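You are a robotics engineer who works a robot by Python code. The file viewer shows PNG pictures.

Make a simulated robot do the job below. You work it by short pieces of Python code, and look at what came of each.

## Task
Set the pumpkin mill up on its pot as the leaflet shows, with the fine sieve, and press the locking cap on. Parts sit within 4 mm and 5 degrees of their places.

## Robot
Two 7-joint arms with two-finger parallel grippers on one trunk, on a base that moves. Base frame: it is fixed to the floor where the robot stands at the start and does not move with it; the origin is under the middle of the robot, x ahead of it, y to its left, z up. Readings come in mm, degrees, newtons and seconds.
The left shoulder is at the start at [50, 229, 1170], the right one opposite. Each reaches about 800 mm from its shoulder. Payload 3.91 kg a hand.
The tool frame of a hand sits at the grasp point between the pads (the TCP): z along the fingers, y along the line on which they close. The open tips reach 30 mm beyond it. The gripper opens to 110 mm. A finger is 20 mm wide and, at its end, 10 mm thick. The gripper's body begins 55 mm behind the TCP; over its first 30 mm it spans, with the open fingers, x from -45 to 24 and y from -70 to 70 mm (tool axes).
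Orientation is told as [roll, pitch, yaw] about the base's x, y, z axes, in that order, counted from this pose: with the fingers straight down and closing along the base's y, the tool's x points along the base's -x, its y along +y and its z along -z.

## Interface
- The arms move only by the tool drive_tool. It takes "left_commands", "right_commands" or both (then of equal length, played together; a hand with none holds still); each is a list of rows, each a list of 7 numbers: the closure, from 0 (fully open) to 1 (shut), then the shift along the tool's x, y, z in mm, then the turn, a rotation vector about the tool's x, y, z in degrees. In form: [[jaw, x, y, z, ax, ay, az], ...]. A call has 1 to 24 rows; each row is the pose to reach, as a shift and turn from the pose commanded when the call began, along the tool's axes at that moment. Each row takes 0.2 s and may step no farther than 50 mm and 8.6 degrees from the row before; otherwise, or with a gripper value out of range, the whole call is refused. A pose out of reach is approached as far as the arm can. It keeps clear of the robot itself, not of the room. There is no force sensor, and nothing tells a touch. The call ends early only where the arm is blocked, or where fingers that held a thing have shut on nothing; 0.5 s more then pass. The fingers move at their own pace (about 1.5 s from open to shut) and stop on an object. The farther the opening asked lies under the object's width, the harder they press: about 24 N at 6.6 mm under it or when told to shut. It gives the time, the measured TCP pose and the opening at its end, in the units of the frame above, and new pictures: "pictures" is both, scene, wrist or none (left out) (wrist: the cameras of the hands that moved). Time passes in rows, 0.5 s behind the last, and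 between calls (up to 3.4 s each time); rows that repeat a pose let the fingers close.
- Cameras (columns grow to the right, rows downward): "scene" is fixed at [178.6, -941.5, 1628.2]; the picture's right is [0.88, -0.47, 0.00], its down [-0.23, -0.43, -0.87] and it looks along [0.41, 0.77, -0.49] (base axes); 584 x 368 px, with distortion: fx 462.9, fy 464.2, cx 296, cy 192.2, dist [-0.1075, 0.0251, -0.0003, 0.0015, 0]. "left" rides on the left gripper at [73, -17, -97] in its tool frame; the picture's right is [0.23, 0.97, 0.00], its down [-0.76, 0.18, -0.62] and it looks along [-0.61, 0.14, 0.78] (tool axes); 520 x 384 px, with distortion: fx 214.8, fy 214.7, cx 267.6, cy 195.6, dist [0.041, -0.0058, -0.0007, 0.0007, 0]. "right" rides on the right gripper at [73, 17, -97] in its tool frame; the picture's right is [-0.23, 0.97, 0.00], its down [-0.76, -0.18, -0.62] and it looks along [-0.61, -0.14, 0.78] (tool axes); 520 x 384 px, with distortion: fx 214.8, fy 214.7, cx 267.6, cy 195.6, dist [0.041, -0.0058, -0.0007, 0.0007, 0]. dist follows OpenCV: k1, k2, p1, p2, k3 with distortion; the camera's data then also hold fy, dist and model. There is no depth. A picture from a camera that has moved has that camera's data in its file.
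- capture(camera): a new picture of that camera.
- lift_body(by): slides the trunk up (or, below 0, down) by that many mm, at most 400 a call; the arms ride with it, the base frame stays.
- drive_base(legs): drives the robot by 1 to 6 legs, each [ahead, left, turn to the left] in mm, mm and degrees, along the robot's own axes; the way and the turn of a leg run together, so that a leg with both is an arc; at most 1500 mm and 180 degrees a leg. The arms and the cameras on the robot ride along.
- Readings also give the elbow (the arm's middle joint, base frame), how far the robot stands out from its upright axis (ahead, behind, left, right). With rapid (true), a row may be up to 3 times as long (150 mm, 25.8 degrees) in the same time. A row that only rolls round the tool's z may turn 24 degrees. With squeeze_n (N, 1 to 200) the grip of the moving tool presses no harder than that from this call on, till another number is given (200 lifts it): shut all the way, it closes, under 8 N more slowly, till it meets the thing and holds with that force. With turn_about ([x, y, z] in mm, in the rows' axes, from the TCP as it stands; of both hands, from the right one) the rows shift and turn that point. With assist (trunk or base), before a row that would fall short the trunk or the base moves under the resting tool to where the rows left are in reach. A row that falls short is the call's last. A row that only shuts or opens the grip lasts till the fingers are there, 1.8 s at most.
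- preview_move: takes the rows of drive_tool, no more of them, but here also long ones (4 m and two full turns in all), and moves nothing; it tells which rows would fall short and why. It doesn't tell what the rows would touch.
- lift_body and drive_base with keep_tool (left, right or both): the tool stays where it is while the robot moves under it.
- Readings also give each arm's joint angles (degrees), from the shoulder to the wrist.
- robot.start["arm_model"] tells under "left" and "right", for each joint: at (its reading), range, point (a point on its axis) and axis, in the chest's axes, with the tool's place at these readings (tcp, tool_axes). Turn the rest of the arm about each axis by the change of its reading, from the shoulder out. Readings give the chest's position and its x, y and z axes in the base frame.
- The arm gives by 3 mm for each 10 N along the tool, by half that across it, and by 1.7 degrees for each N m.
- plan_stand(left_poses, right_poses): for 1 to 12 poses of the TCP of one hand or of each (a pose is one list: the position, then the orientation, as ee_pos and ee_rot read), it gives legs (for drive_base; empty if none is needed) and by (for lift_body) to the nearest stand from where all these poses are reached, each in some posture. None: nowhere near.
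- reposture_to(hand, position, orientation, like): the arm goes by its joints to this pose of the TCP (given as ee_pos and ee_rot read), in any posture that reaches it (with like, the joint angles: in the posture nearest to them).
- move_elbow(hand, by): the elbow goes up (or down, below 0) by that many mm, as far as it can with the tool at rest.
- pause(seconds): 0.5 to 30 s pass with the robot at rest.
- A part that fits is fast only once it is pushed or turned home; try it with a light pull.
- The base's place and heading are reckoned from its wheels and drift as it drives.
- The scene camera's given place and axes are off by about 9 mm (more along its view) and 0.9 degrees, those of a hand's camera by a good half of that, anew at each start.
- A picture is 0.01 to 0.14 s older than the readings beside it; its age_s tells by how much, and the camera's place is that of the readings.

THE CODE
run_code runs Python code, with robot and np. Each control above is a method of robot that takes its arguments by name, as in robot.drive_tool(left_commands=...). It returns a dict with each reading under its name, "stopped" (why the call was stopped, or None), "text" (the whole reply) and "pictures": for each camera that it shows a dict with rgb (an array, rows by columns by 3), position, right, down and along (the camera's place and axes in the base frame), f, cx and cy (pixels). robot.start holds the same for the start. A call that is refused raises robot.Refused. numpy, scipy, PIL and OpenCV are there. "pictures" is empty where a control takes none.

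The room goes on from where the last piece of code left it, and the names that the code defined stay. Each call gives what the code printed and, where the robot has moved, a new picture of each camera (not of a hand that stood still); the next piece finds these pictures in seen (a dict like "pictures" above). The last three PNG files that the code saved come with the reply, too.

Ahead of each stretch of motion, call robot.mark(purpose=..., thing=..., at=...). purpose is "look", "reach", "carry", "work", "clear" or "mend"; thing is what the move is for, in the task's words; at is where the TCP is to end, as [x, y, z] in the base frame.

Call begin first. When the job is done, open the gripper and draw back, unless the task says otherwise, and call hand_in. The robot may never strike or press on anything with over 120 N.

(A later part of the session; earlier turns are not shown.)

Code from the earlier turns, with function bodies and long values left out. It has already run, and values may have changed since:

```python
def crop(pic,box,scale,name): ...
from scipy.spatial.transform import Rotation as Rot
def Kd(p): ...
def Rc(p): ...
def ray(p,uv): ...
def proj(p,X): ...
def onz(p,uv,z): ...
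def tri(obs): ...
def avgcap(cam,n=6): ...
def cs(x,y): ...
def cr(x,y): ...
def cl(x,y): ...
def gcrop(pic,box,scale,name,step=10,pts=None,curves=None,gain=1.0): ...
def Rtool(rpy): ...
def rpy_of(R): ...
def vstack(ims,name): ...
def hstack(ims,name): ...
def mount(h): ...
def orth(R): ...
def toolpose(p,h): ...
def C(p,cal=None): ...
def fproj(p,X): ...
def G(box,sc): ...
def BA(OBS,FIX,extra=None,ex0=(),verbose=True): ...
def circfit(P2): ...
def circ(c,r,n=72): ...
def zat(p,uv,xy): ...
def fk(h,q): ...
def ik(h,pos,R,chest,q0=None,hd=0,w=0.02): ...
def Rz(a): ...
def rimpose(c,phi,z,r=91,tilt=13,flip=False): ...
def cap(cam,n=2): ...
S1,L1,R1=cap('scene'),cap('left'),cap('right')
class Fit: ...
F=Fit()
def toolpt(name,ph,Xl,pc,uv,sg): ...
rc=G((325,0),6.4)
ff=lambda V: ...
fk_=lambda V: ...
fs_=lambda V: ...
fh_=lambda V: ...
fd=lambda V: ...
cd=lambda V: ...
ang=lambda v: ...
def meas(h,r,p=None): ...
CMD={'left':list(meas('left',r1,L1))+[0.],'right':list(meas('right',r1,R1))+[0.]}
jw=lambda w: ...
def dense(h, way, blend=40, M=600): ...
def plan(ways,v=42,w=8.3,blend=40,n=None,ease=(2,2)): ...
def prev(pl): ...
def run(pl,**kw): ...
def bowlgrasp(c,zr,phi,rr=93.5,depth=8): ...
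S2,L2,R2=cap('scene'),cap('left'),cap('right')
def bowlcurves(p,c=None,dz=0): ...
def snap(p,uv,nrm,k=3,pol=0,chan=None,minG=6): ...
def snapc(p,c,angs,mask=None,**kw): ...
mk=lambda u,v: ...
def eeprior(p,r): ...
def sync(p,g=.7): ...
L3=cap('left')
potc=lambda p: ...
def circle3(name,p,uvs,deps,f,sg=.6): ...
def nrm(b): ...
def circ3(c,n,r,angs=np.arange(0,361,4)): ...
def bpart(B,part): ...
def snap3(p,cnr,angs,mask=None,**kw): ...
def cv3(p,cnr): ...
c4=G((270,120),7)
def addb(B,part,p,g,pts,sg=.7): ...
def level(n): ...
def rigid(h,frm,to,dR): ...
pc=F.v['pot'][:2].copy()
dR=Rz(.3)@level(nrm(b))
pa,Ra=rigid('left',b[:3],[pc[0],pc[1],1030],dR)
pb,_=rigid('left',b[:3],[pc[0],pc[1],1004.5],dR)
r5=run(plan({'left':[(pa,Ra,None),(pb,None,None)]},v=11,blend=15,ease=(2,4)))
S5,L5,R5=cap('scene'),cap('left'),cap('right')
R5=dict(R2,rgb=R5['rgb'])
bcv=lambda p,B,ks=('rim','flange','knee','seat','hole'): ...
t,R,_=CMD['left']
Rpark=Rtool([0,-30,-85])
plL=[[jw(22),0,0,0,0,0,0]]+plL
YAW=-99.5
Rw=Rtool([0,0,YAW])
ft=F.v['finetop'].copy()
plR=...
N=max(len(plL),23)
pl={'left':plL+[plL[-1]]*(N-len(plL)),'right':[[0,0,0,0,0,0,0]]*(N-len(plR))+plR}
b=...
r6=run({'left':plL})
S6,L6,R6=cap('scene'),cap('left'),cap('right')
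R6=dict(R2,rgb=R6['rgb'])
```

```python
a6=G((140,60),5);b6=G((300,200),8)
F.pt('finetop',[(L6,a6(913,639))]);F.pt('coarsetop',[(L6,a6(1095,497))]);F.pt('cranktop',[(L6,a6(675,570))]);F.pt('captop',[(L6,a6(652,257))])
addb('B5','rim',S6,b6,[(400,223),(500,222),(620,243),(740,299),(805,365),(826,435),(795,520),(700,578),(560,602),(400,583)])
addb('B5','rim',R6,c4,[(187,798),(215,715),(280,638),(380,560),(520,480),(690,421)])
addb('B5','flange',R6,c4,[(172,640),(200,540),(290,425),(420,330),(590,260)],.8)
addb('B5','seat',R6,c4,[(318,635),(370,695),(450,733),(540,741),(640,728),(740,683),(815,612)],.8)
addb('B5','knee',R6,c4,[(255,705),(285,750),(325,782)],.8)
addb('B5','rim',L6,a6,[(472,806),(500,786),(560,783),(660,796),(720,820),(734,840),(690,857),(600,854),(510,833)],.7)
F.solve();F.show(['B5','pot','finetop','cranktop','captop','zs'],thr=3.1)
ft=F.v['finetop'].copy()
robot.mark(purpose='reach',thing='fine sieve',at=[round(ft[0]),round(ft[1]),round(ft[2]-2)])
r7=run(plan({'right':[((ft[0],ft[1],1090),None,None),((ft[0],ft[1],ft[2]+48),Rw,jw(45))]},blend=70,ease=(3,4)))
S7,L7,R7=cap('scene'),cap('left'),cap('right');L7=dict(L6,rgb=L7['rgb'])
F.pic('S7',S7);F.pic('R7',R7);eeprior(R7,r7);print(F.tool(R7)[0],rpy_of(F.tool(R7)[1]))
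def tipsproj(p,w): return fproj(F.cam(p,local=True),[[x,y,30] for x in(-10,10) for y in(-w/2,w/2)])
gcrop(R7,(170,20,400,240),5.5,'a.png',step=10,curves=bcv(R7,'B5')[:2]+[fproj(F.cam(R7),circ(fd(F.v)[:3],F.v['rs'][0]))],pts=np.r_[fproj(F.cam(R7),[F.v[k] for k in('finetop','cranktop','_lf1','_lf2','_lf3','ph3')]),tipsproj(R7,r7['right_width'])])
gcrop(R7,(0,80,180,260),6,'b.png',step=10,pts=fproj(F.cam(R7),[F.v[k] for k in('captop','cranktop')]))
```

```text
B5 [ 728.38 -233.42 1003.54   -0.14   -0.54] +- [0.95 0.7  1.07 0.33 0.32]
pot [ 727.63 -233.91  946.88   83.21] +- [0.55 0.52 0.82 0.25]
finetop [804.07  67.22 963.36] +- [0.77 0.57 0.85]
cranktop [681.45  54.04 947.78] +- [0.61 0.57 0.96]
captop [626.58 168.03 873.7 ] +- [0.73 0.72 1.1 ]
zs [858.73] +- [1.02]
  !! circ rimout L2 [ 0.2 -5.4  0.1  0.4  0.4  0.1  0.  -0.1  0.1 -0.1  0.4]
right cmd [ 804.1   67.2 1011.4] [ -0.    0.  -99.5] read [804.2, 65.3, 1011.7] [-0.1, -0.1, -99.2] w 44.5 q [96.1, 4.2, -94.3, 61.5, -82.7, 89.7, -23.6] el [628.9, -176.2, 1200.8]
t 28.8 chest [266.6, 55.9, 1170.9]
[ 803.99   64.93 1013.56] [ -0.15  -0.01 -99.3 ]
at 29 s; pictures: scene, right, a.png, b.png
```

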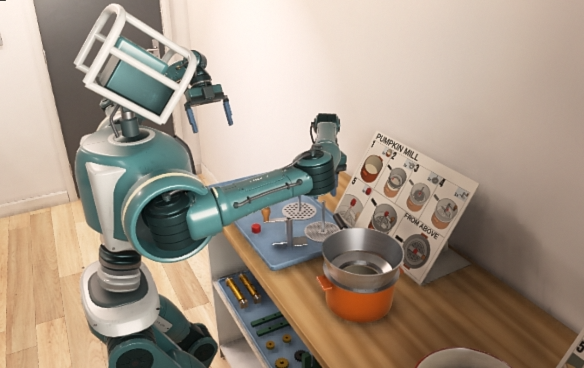

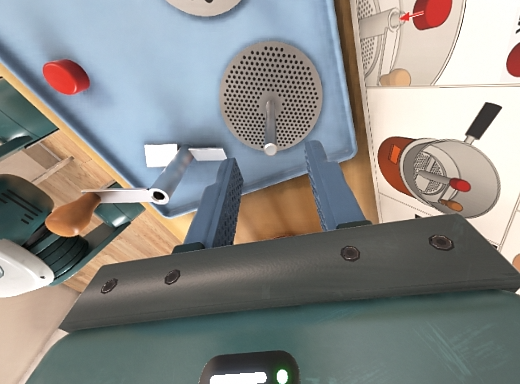

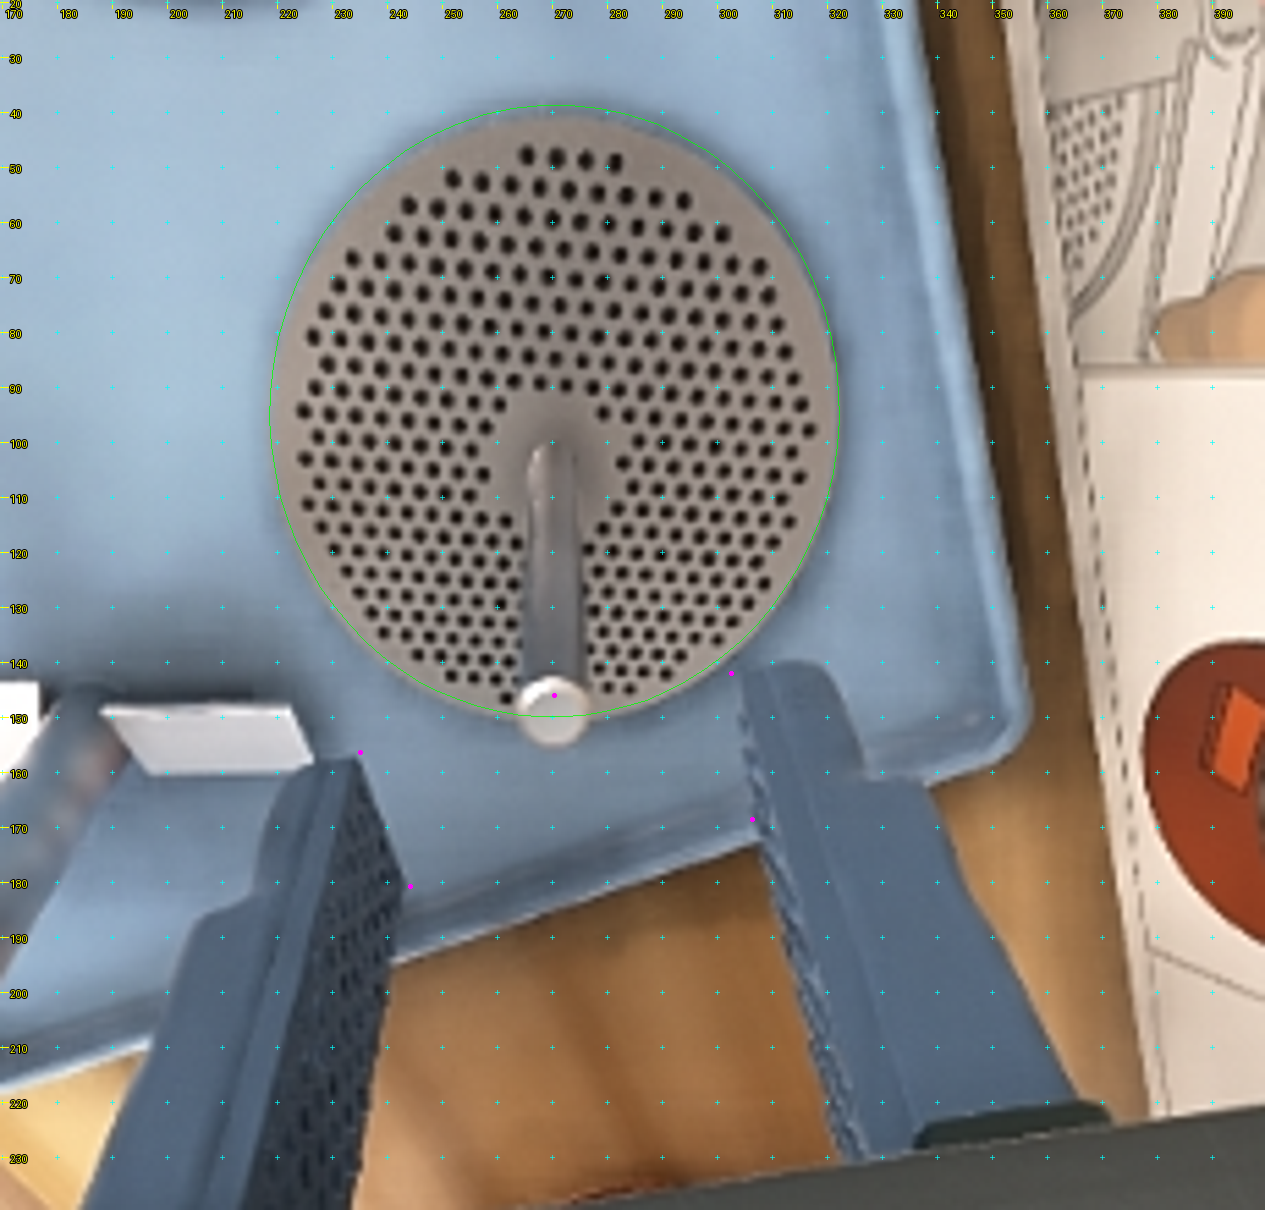

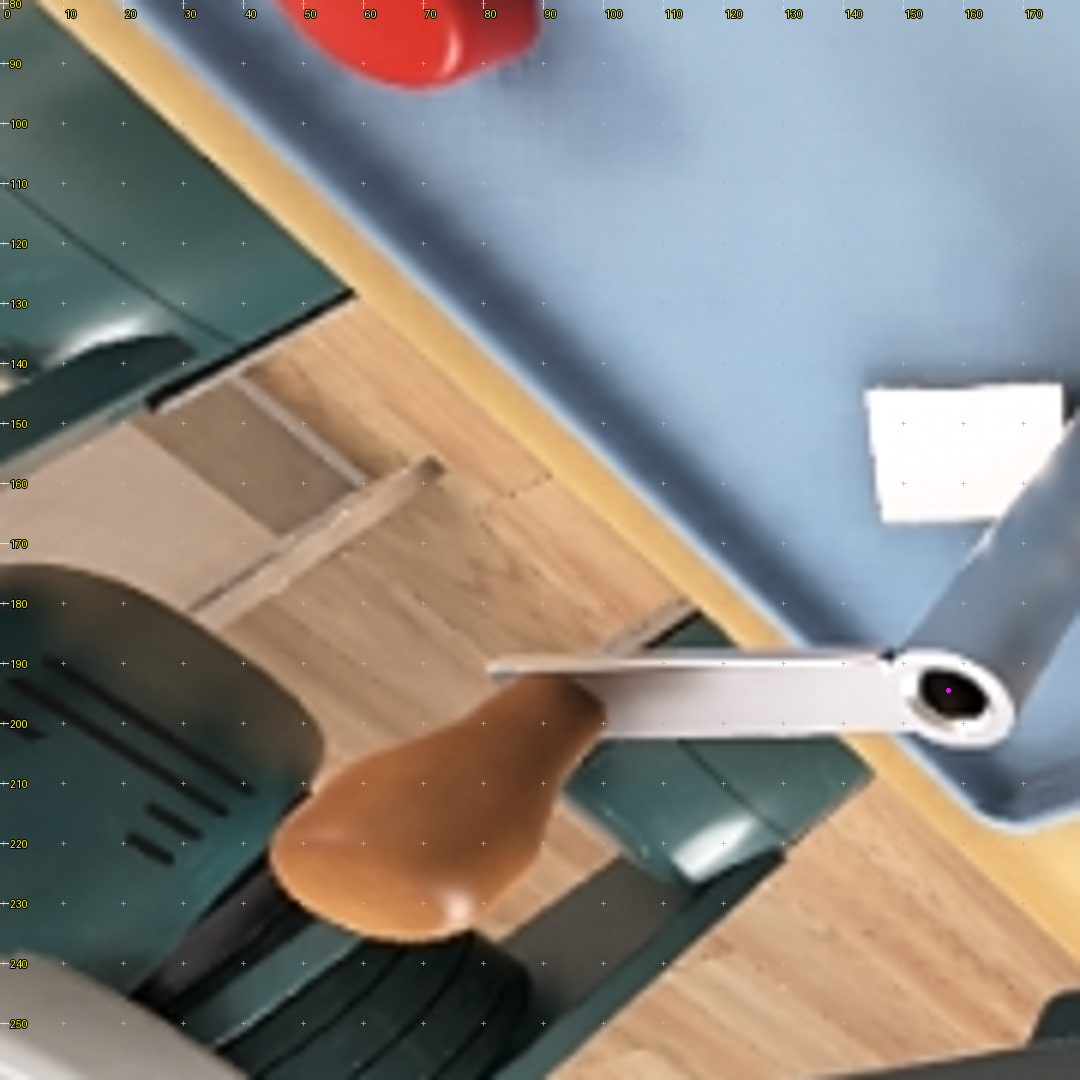

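```python
a7=G((170,20),5.5);b7=G((0,80),6)
F.pt('finetop',[(R7,a7(553,711))],.4);F.pt('cranktop',[(R7,b7(952,698))],.4)
for it in range(2):
    pts=snapc(R7,fd(F.v),np.r_[-80:245:15],k=3,pol=1,chan=[-1,0,1]);F.circle('fine',R7,pts,['finetop','zs','rs'],fd,.8)
    w=r7['right_width']/2+.4
    for i,(Xl,uv) in enumerate([([10,-w,30],a7(357,757)),([-10,-w,30],a7(403,887)),([10,w,30],a7(738,670))]):
        F.add(f'tipR7_{i}',['cal_right'],lambda V,Xl=Xl,uv=uv:(fproj(F.cam(R7,V,local=True),Xl)[0]-uv)/1.0)
    F.solve()
F.show(['B5','pot','finetop','cranktop','captop','zs','rs','cal_right','n_R7'],thr=2.5)
t,R=F.tool(R7);print(t,R.T@(F.v['finetop']-t))
q=F.cam(R7);zc=F.v['cranktop'][2]
print('spindle dia',np.linalg.norm(np.diff(onz(q,[a7(517,711),a7(589,711)],F.v['finetop'][2]),axis=0)))
print('tube',circfit(onz(q,[b7(*k) for k in[(890,675),(920,650),(975,664),(1013,718),(980,747),(920,728)]],zc)),'chamfer',circfit(onz(q,[b7(*k) for k in[(913,690),(940,669),(975,685),(989,712),(962,728),(928,714)]],zc)),'bore',circfit(onz(q,[b7(*k) for k in[(919,688),(940,670),(975,685),(986,708),(965,719),(935,708)]],zc-2)))
e=onz(q,[b7(620,738),b7(900,730),b7(500,668),b7(870,660)],zc);print(e,ang(e[0]-e[1]),ang(e[2]-e[3]))
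e=onz(F.cam(R1),[rc(578,210),rc(445,515),rc(552,42),rc(365,500)],zc);print(e,ang(e[0]-e[1]),ang(e[2]-e[3]))
gcrop(R7,(350,0,520,225),5,None,step=0).rotate(90,expand=True).save('a.png')
gcrop(R7,(30,45,110,110),10,'b.png',step=10,pts=fproj(q,F.v['captop']))
```

```text
B5 [ 728.12 -233.61 1003.71   -0.13   -0.52] +- [0.9  0.66 1.03 0.33 0.32]
pot [ 727.5  -234.07  946.94   83.24] +- [0.52 0.46 0.8  0.24]
finetop [803.68  66.74 963.71] +- [0.44 0.43 0.69]
cranktop [681.5   53.68 947.59] +- [0.48 0.47 0.72]
captop [626.46 167.81 873.72] +- [0.71 0.7  1.06]
zs [858.9] +- [0.82]
rs [56.56] +- [0.18]
cal_right [-0.45 -0.46  0.02 -1.39  0.37  1.04] +- [0.11 0.1  0.09 0.39 0.38 0.6 ]
n_R7 [-0.02 -0.01  0.04  0.09  0.66 -1.05] +- [0.07 0.07 0.07 0.44 0.42 0.48]
  !! pt ph2 R1 [-1.1  2.5]
  !! circ rimin L2 [-2.8  0.   0.2 -0.1  0.1  0.1  0.1  0.1 -0.4  0.1  0.2  0.2  0.3  0.1  0.3 -0.3 -0.2 -0.2 -0.1  0.   0.2]
  !! circ rimout L2 [ 0.2 -5.4  0.1  0.4  0.4  0.1  0.  -0.1  0.1 -0.1  0.5]
  !! circ B4rimin L4 [-2.9  0.2  1.6  0.8 -0.5 -1.2  0.2  0.4 -0.1]
[ 804.14   65.54 1012.53] [ 1.14 -0.53 48.82]
spindle dia 9.664256401599244
tube [681.39  53.33   9.67   0.37] chamfer [681.36  53.47   5.85   0.22] bore [680.37  53.07   5.01   0.23]
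[[626.32  67.01 947.59]
 [669.24  51.37 947.59]
 [621.43  84.62 947.59]
 [675.12  64.58 947.59]] 159.98022400329938 159.5283684857609
[[634.63  77.91 947.59]
 [675.48  63.92 947.59]
 [612.26  70.   947.59]
 [669.43  49.79 947.59]] 161.09306533441634 160.53131556642268
at 29 s; pictures: a.png, b.png
```

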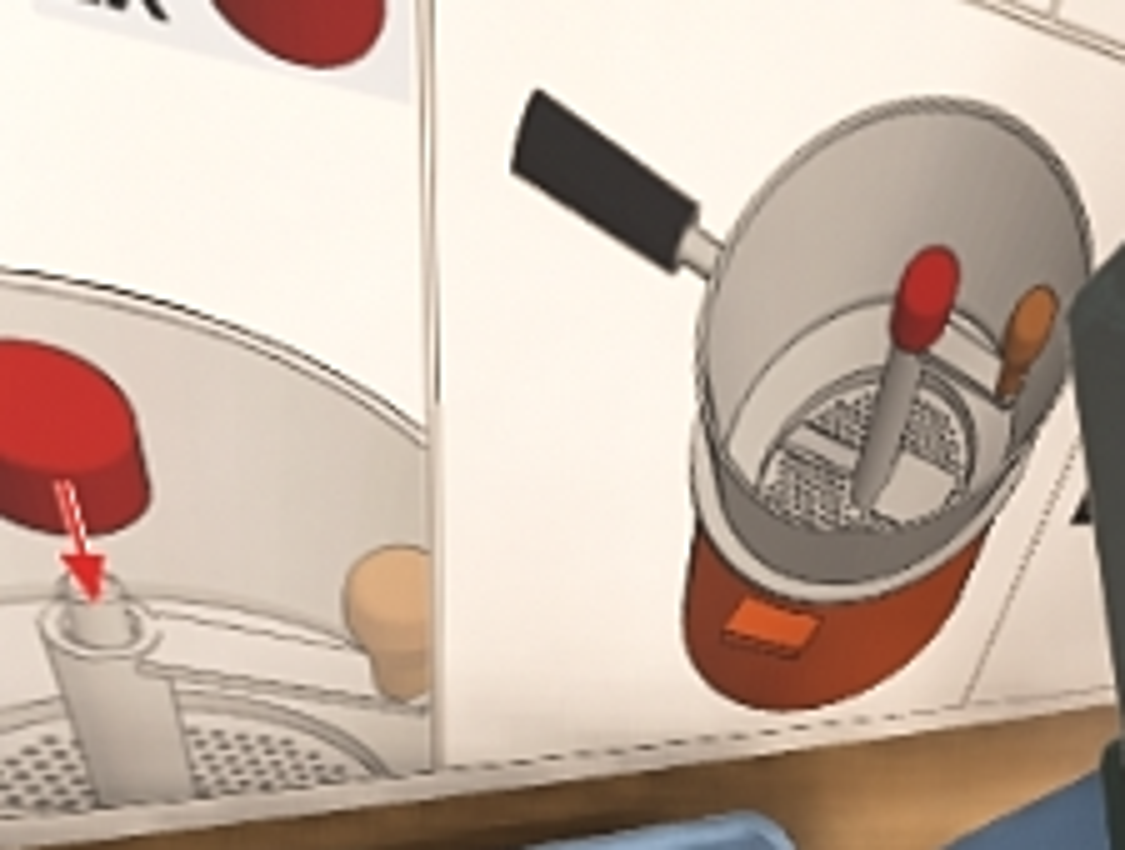

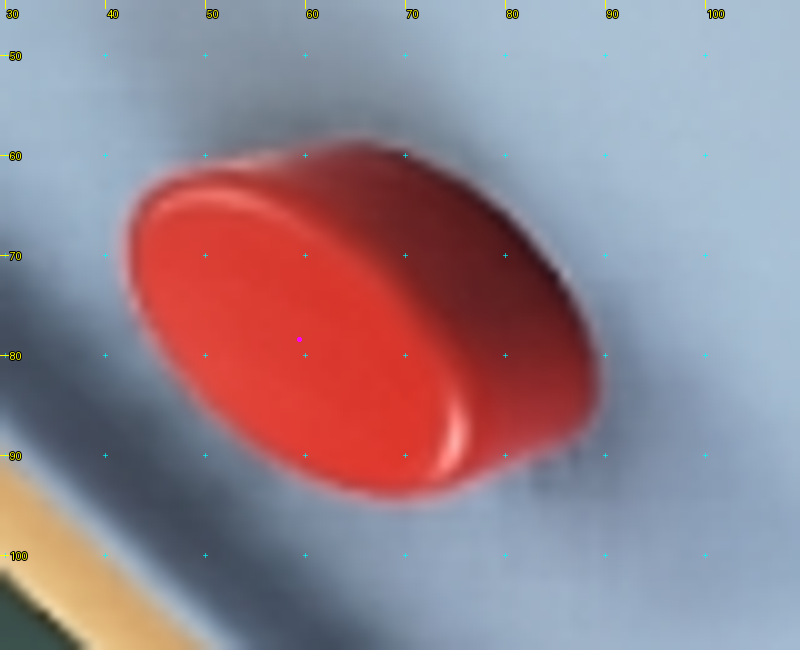

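```python
sync(R7,.75);ft=F.v['finetop'].copy()
pl=plan({'right':[((ft[0],ft[1],ft[2]-2),Rw,jw(26))]},v=16)
pl['right'].append([1.0]+pl['right'][-1][1:])
r8=run(pl)
R8=cap('right');F.pic('R8',R8);eeprior(R8,r8);print(F.tool(R8)[0],rpy_of(F.tool(R8)[1]))
gcrop(R8,(170,30,380,240),5.5,'a.png',step=10,curves=[fproj(F.cam(R8),circ(fd(F.v)[:3],F.v['rs'][0]))],pts=fproj(F.cam(R8),F.v['finetop']))
```

```text
sync right [ 0.06 -1.68  1.17] [-0.01  0.14  0.24]
right cmd [803.7  66.7 961.7] [  0.   -0.  -99.5] read [806.2, 68.7, 959.9] [0.1, 0.0, -99.6] w 9.7 q [91.4, 3.7, -96.7, 61.2, -85.7, 84.8, -23.0] el [630.1, -172.0, 1176.1]
t 31.3 chest [266.7, 55.8, 1170.9]
[805.14  68.68 961.19] [  0.1    0.06 -99.7 ]
at 31 s; pictures: scene, right, a.png
```

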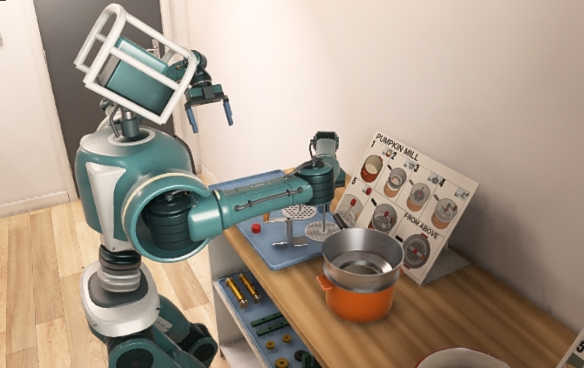

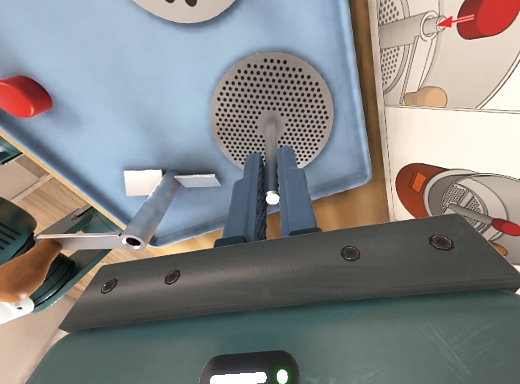

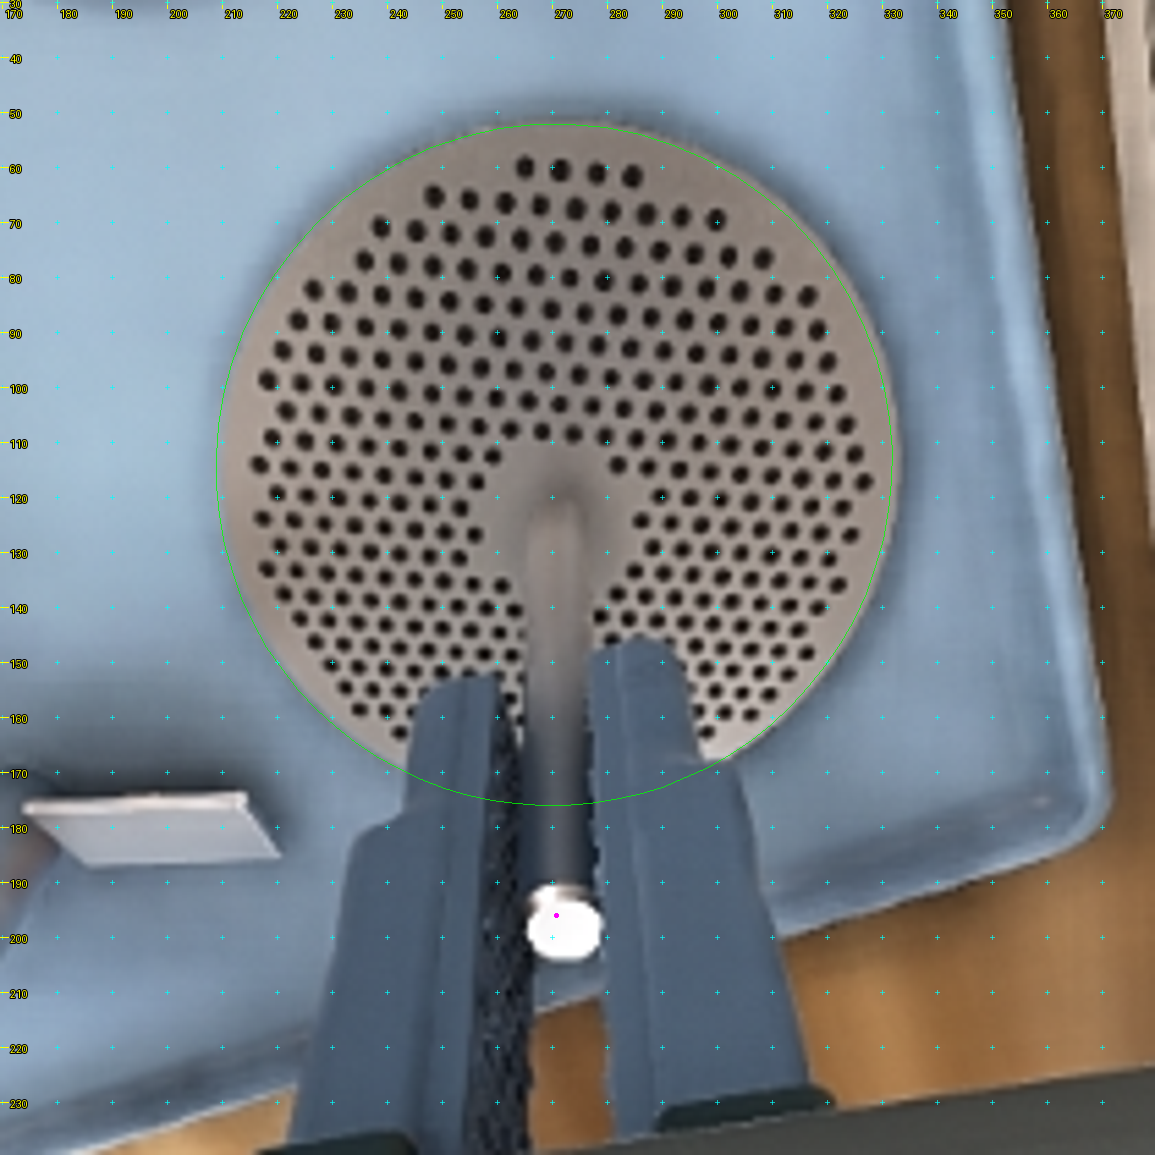

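```python
R8b=cap('right');print(toolpose(R8b,'right')[0],np.abs(R8b['rgb'].astype(float)-R8['rgb']).mean())
q=F.cam(R8);ct=F.v['cranktop']
a=gcrop(R8,(110,220,160,262),14,None,curves=[fproj(q,circ(ct,9.7)),fproj(q,circ(ct,5.9))])
b=gcrop(R7,(135,175,185,217),14,None,curves=[fproj(F.cam(R7),circ(ct,9.7)),fproj(F.cam(R7),circ(ct,5.9))])
hstack([a,b],'a.png')
a=gcrop(R8,(120,0,260,40),9,None,curves=[fproj(q,circ(cd(F.v)[:3],56.56))[40:70]])
b=gcrop(R7,(120,0,260,40),9,None,curves=[fproj(F.cam(R7),circ(cd(F.v)[:3],56.56))[40:70]])
vstack([a,b],'b.png')
ql=F.cam(R8,local=True)
gcrop(R8,(245,140,300,215),14,'c.png',curves=[fproj(ql,circ([0,0,-2],4)),fproj(ql,circ([0,0,0],5)),fproj(ql,circ([0,0,30],5))],pts=tipsproj(R8,10))
```

```text
[805.14  68.68 961.19] 0.720065438034188
at 31 s; pictures: a.png, b.png, c.png
```

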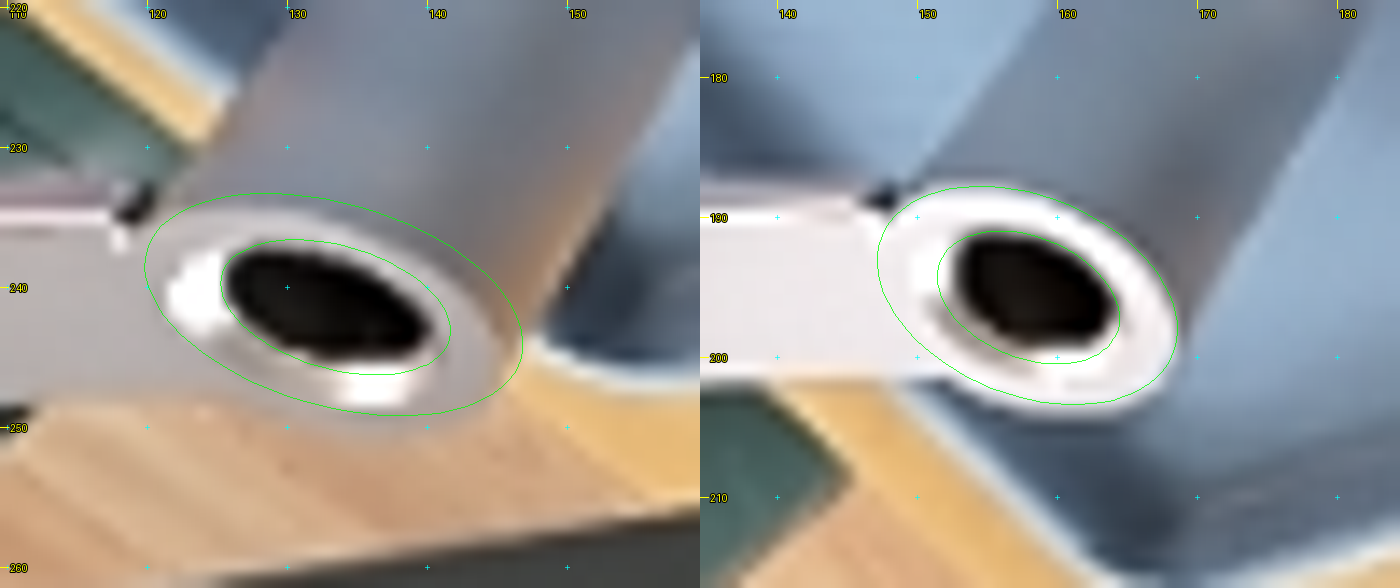

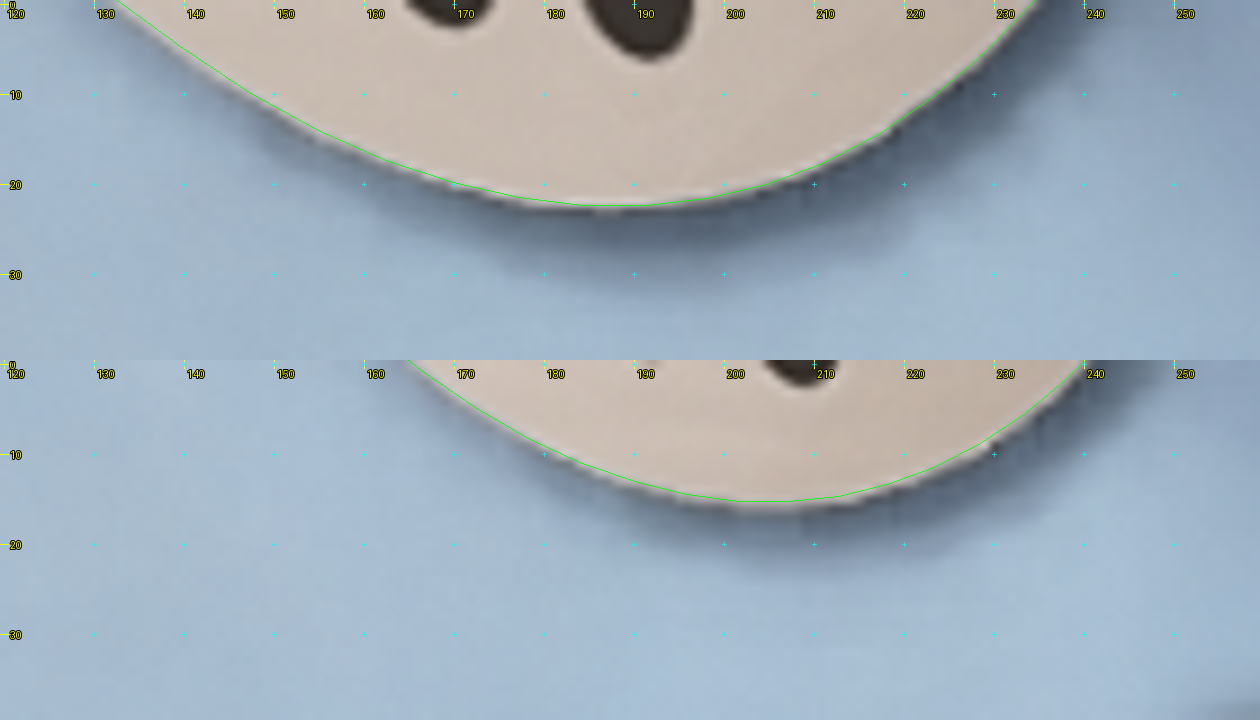

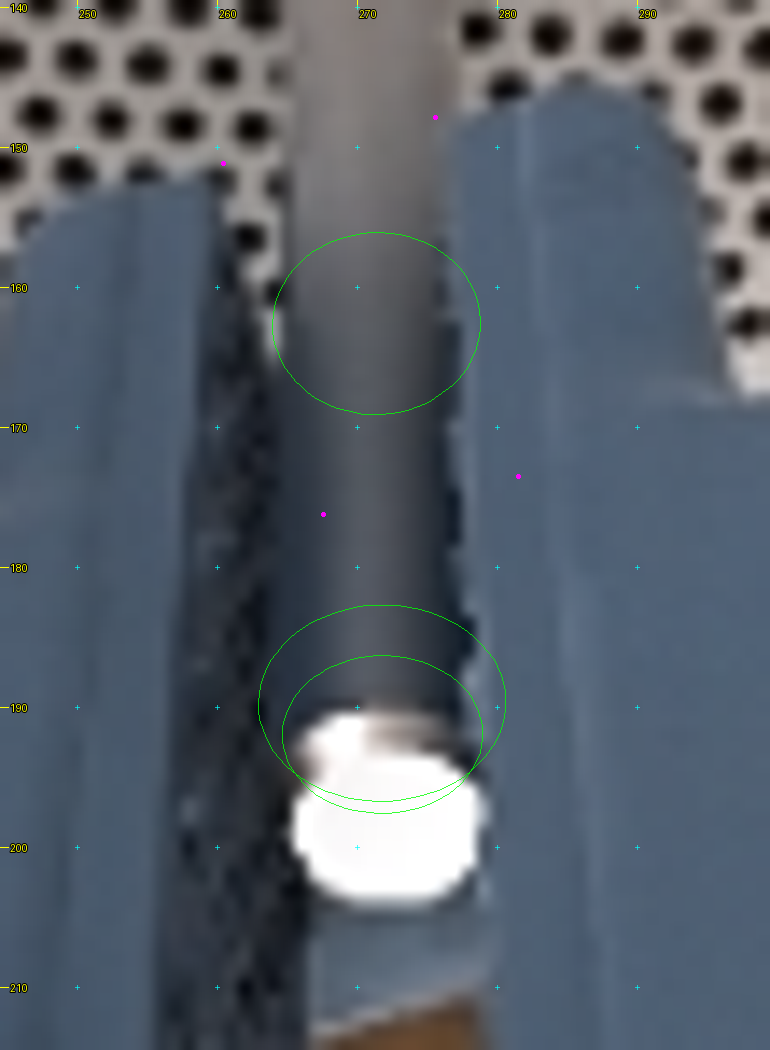

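```python
a8=G((110,220),14);a7b=G((135,175),14)
F.pt('cranktop',[(R8,a8(328,318)),(R7,a7b(1024-700,302))],.4);F.solve()
sync(R8,.4);t=CMD['right'][0].copy()
tg=np.array([728.0,-233.4,0])+Rw@[2.5,0,0]
robot.mark(purpose='carry',thing='fine sieve into the mill bowl',at=[728,-231,1029])
r9=run(plan({'right':[((t[0],t[1],1140),None,None),((tg[0],tg[1],1140),None,None),((tg[0],tg[1],1065),Rw,None)]},v=38,blend=[75,45],ease=(3,4)))
S9,R9=cap('scene'),cap('right');F.pic('S9',S9);F.pic('R9',R9);eeprior(R9,r9);print(F.tool(R9)[0],rpy_of(F.tool(R9)[1]))
gcrop(R9,(130,0,410,245),4.8,'a.png',step=20,curves=bcv(R9,'B5',('rim','knee','seat','hole')))
gcrop(S9,(300,170,420,330),7,'b.png',curves=bcv(S9,'B5')[:2])
```

```text
sync right [ 1.83  2.04 -0.98] [ 0.02 -0.11 -0.15]
right cmd [ 728.4 -230.9 1065. ] [  0.    0.  -99.5] read [727.0, -230.8, 1065.0] [0.1, 0.0, -99.6] w 9.7 q [102.7, 56.8, -91.5, 99.7, -81.6, 97.7, -36.9] el [496.3, -423.8, 1211.0]
t 35.2 chest [264.5, 55.4, 1169.9]
[ 728.6  -231.36 1066.13] [  0.11   0.03 -99.75]
at 35 s; pictures: scene, right, a.png, b.png
```

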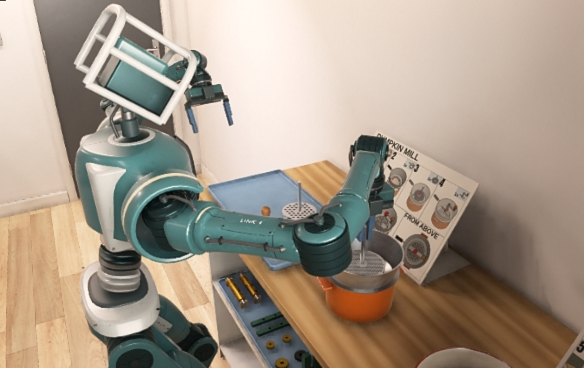

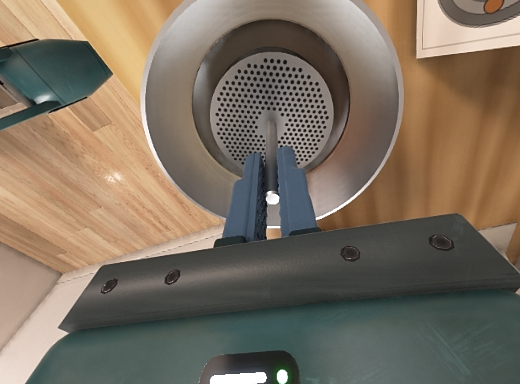

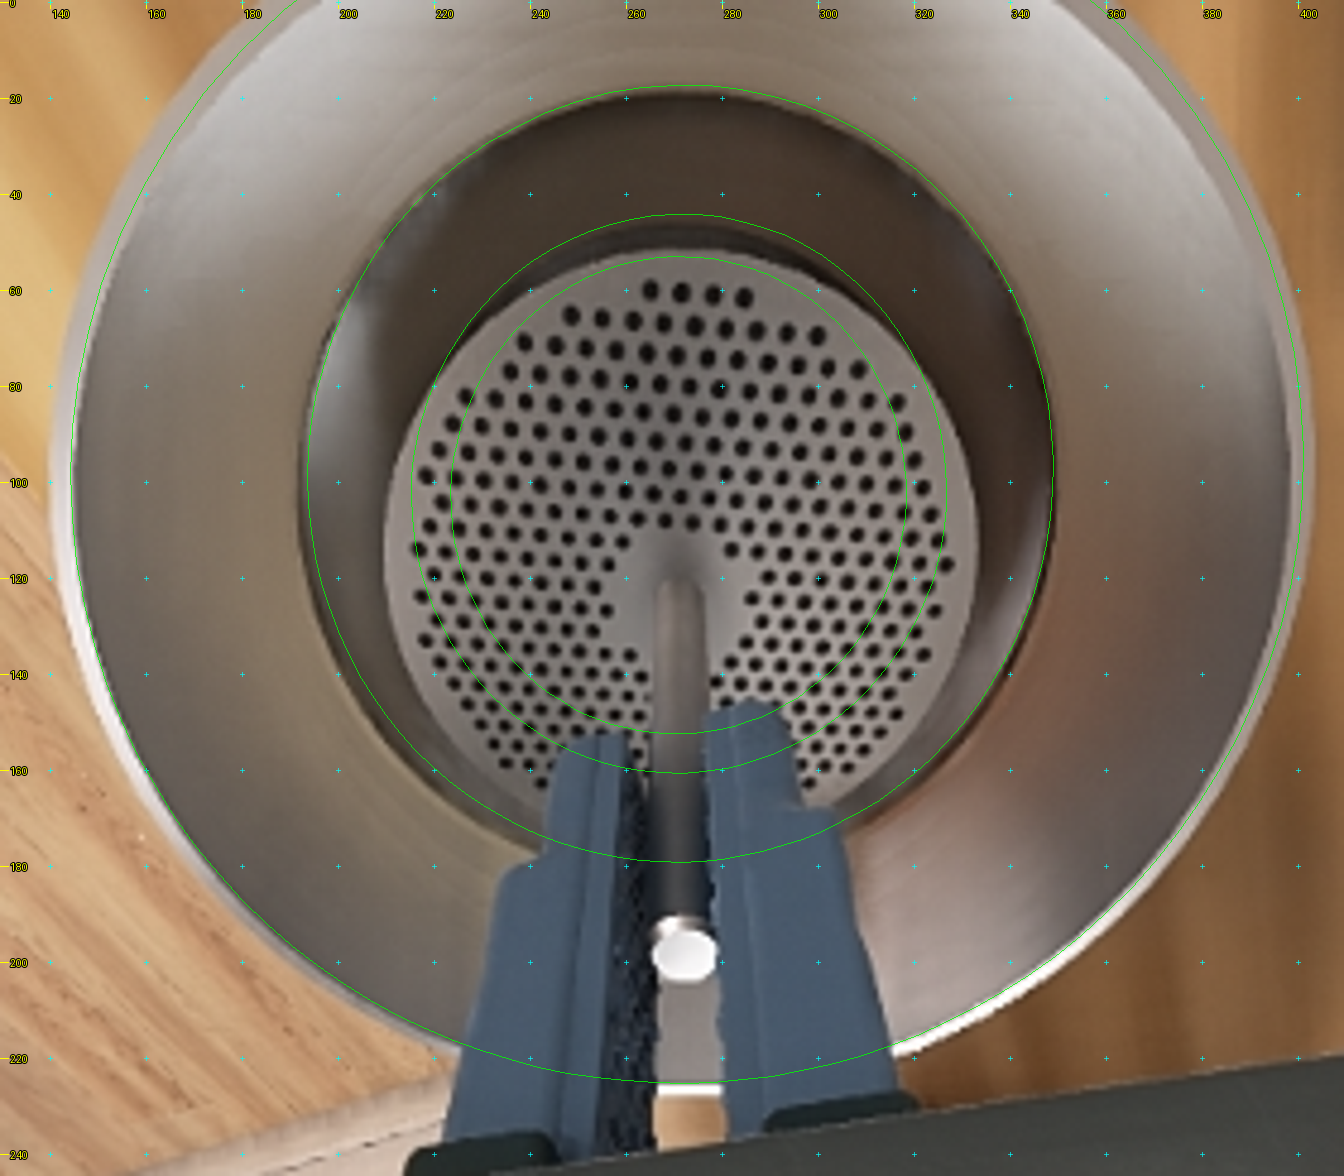

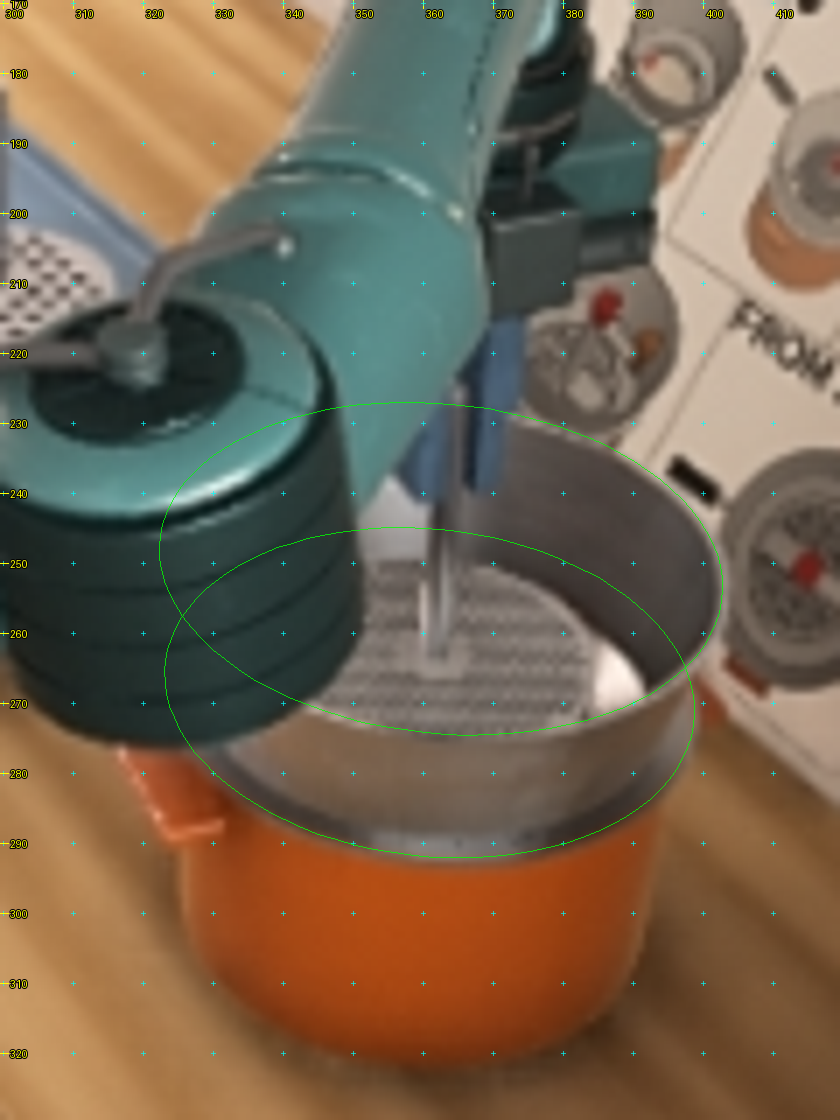

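```python
a9=G((130,0),4.8)
fm=lambda u,v:not(v>143 and 243-(v-150)*.35<u<297+(v-150)*.33)
F.var('D9',[728.2,-233.8,963.5]);fD=lambda V:np.r_[V['D9'],V['rs']]
for it in range(2):
    allp=[]
    for part,an,kw in[('rimout',np.r_[0:360:8],dict(pol=1,chan=[1,0,-1],k=4)),('rimin',np.r_[140:250:8,290:390:8],dict(pol=1,k=3)),('knee',np.r_[0:120:10],dict(pol=1,k=3))]:
        d,f=bpart('B5',part);pts=snap3(R9,f(F.v),an,mask=fm,**kw);circle3('B5'+part,R9,pts,d,f,.8);allp+=list(pts)
    pts=snapc(R9,fD(F.v),np.r_[-40:200:12],mask=fm,pol=-1,k=3);F.circle('D9',R9,pts,['D9','rs'],fD,.6);allp+=list(pts)
    F.solve()
F.show(['B5','D9','pot','seat','hole','knee','bowl','zs'],thr=3)
t,R=F.tool(R9);print(t,R.T@(F.v['D9']-t));t8,R8_=F.tool(R8);print('disc below tcp at grasp',t8[2]-F.v['zs'])
print('top in tool',R.T@(onz(F.cam(R9),a9(685,956),t[2]+F.v['finetop'][2]-t8[2])-t))
print('seat',bpart('B5','seat')[1](F.v))
gcrop(R9,(130,0,410,245),4,'a.png',step=20,pts=allp)
a=gcrop(L3,(340,70,410,150),8,None);b=gcrop(L5,(340,70,410,150),8,None);hstack([a,b],'b.png')
```

```text
B5 [ 726.99 -233.64 1004.81   -0.09   -0.48] +- [0.47 0.46 0.66 0.22 0.24]
D9 [ 727.87 -232.93  963.96] +- [0.52 0.52 1.07]
pot [ 727.33 -234.02  947.19   83.21] +- [0.48 0.4  0.78 0.23]
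seat [867.03  58.03] +- [0.92 0.31]
hole [859.55  50.82] +- [0.91 0.25]
knee [881.52  75.75] +- [0.82 0.21]
bowl [687.57 391.03 941.33  94.09] +- [0.42 0.43 0.69 0.19]
zs [858.99] +- [0.78]
  !! circ rimout L2 [ 0.2 -5.5  0.1  0.4  0.4  0.1 -0.  -0.1  0.1 -0.2  0.4]
[ 728.22 -231.08 1065.41] [ -1.93  -0.22 101.45]
disc below tcp at grasp [101.81]
top in tool [-3.88 -0.61 -3.02]
seat (array([ 727.11, -233.02,  930.5 ]), array([-0.  , -0.01,  1.  ]), np.float64(58.02507173834047))
at 35 s; pictures: a.png, b.png
```

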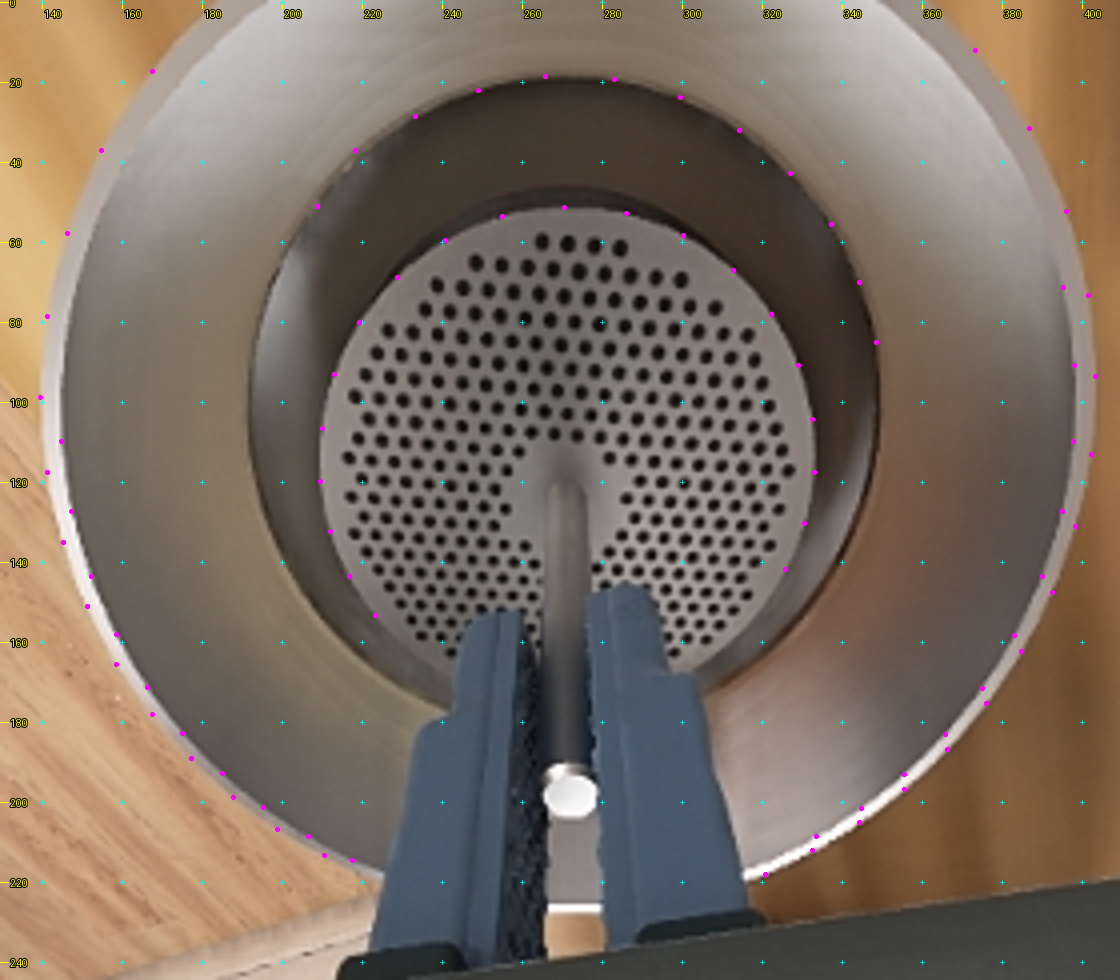

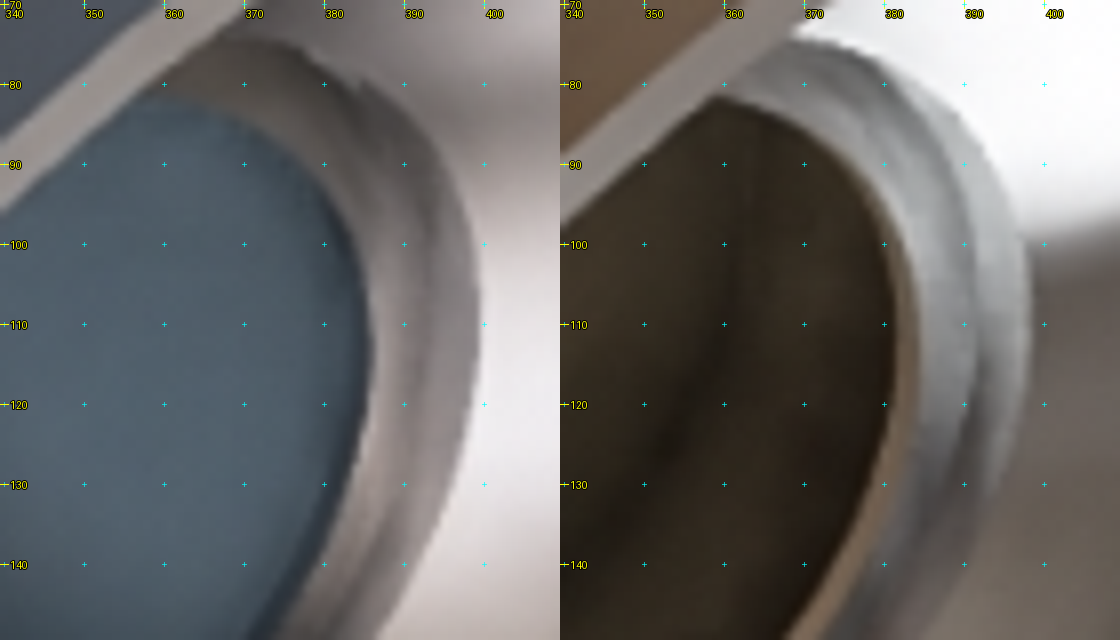

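```python
t=CMD['right'][0].copy()
r10=run(plan({'right':[(t+[-.8,-.1,-15],Rw,None),(t+[-.8,-.1,-38],None,None)]},v=9,blend=10,ease=(2,4)))
S10,R10=cap('scene'),cap('right');F.pic('S10',S10);F.pic('R10',R10);eeprior(R10,r10);print(F.tool(R10)[0],rpy_of(F.tool(R10)[1]))
gcrop(R10,(100,0,440,250),4,'a.png',step=20,curves=bcv(R10,'B5',('rim','knee')))
gcrop(R10,(190,30,350,185),8,'b.png',step=20)
```

```text
right cmd [ 727.6 -231.  1027. ] [  0.    0.  -99.5] read [726.3, -231.3, 1026.0] [0.1, 0.0, -99.6] w 9.7 q [98.7, 57.7, -92.8, 101.7, -84.6, 93.4, -36.3] el [498.9, -424.8, 1198.2]
t 37.2 chest [264.5, 55.5, 1169.9]
[ 728.08 -230.77 1028.32] [  0.08  -0.03 -99.7 ]
at 37 s; pictures: scene, right, a.png, b.png
```

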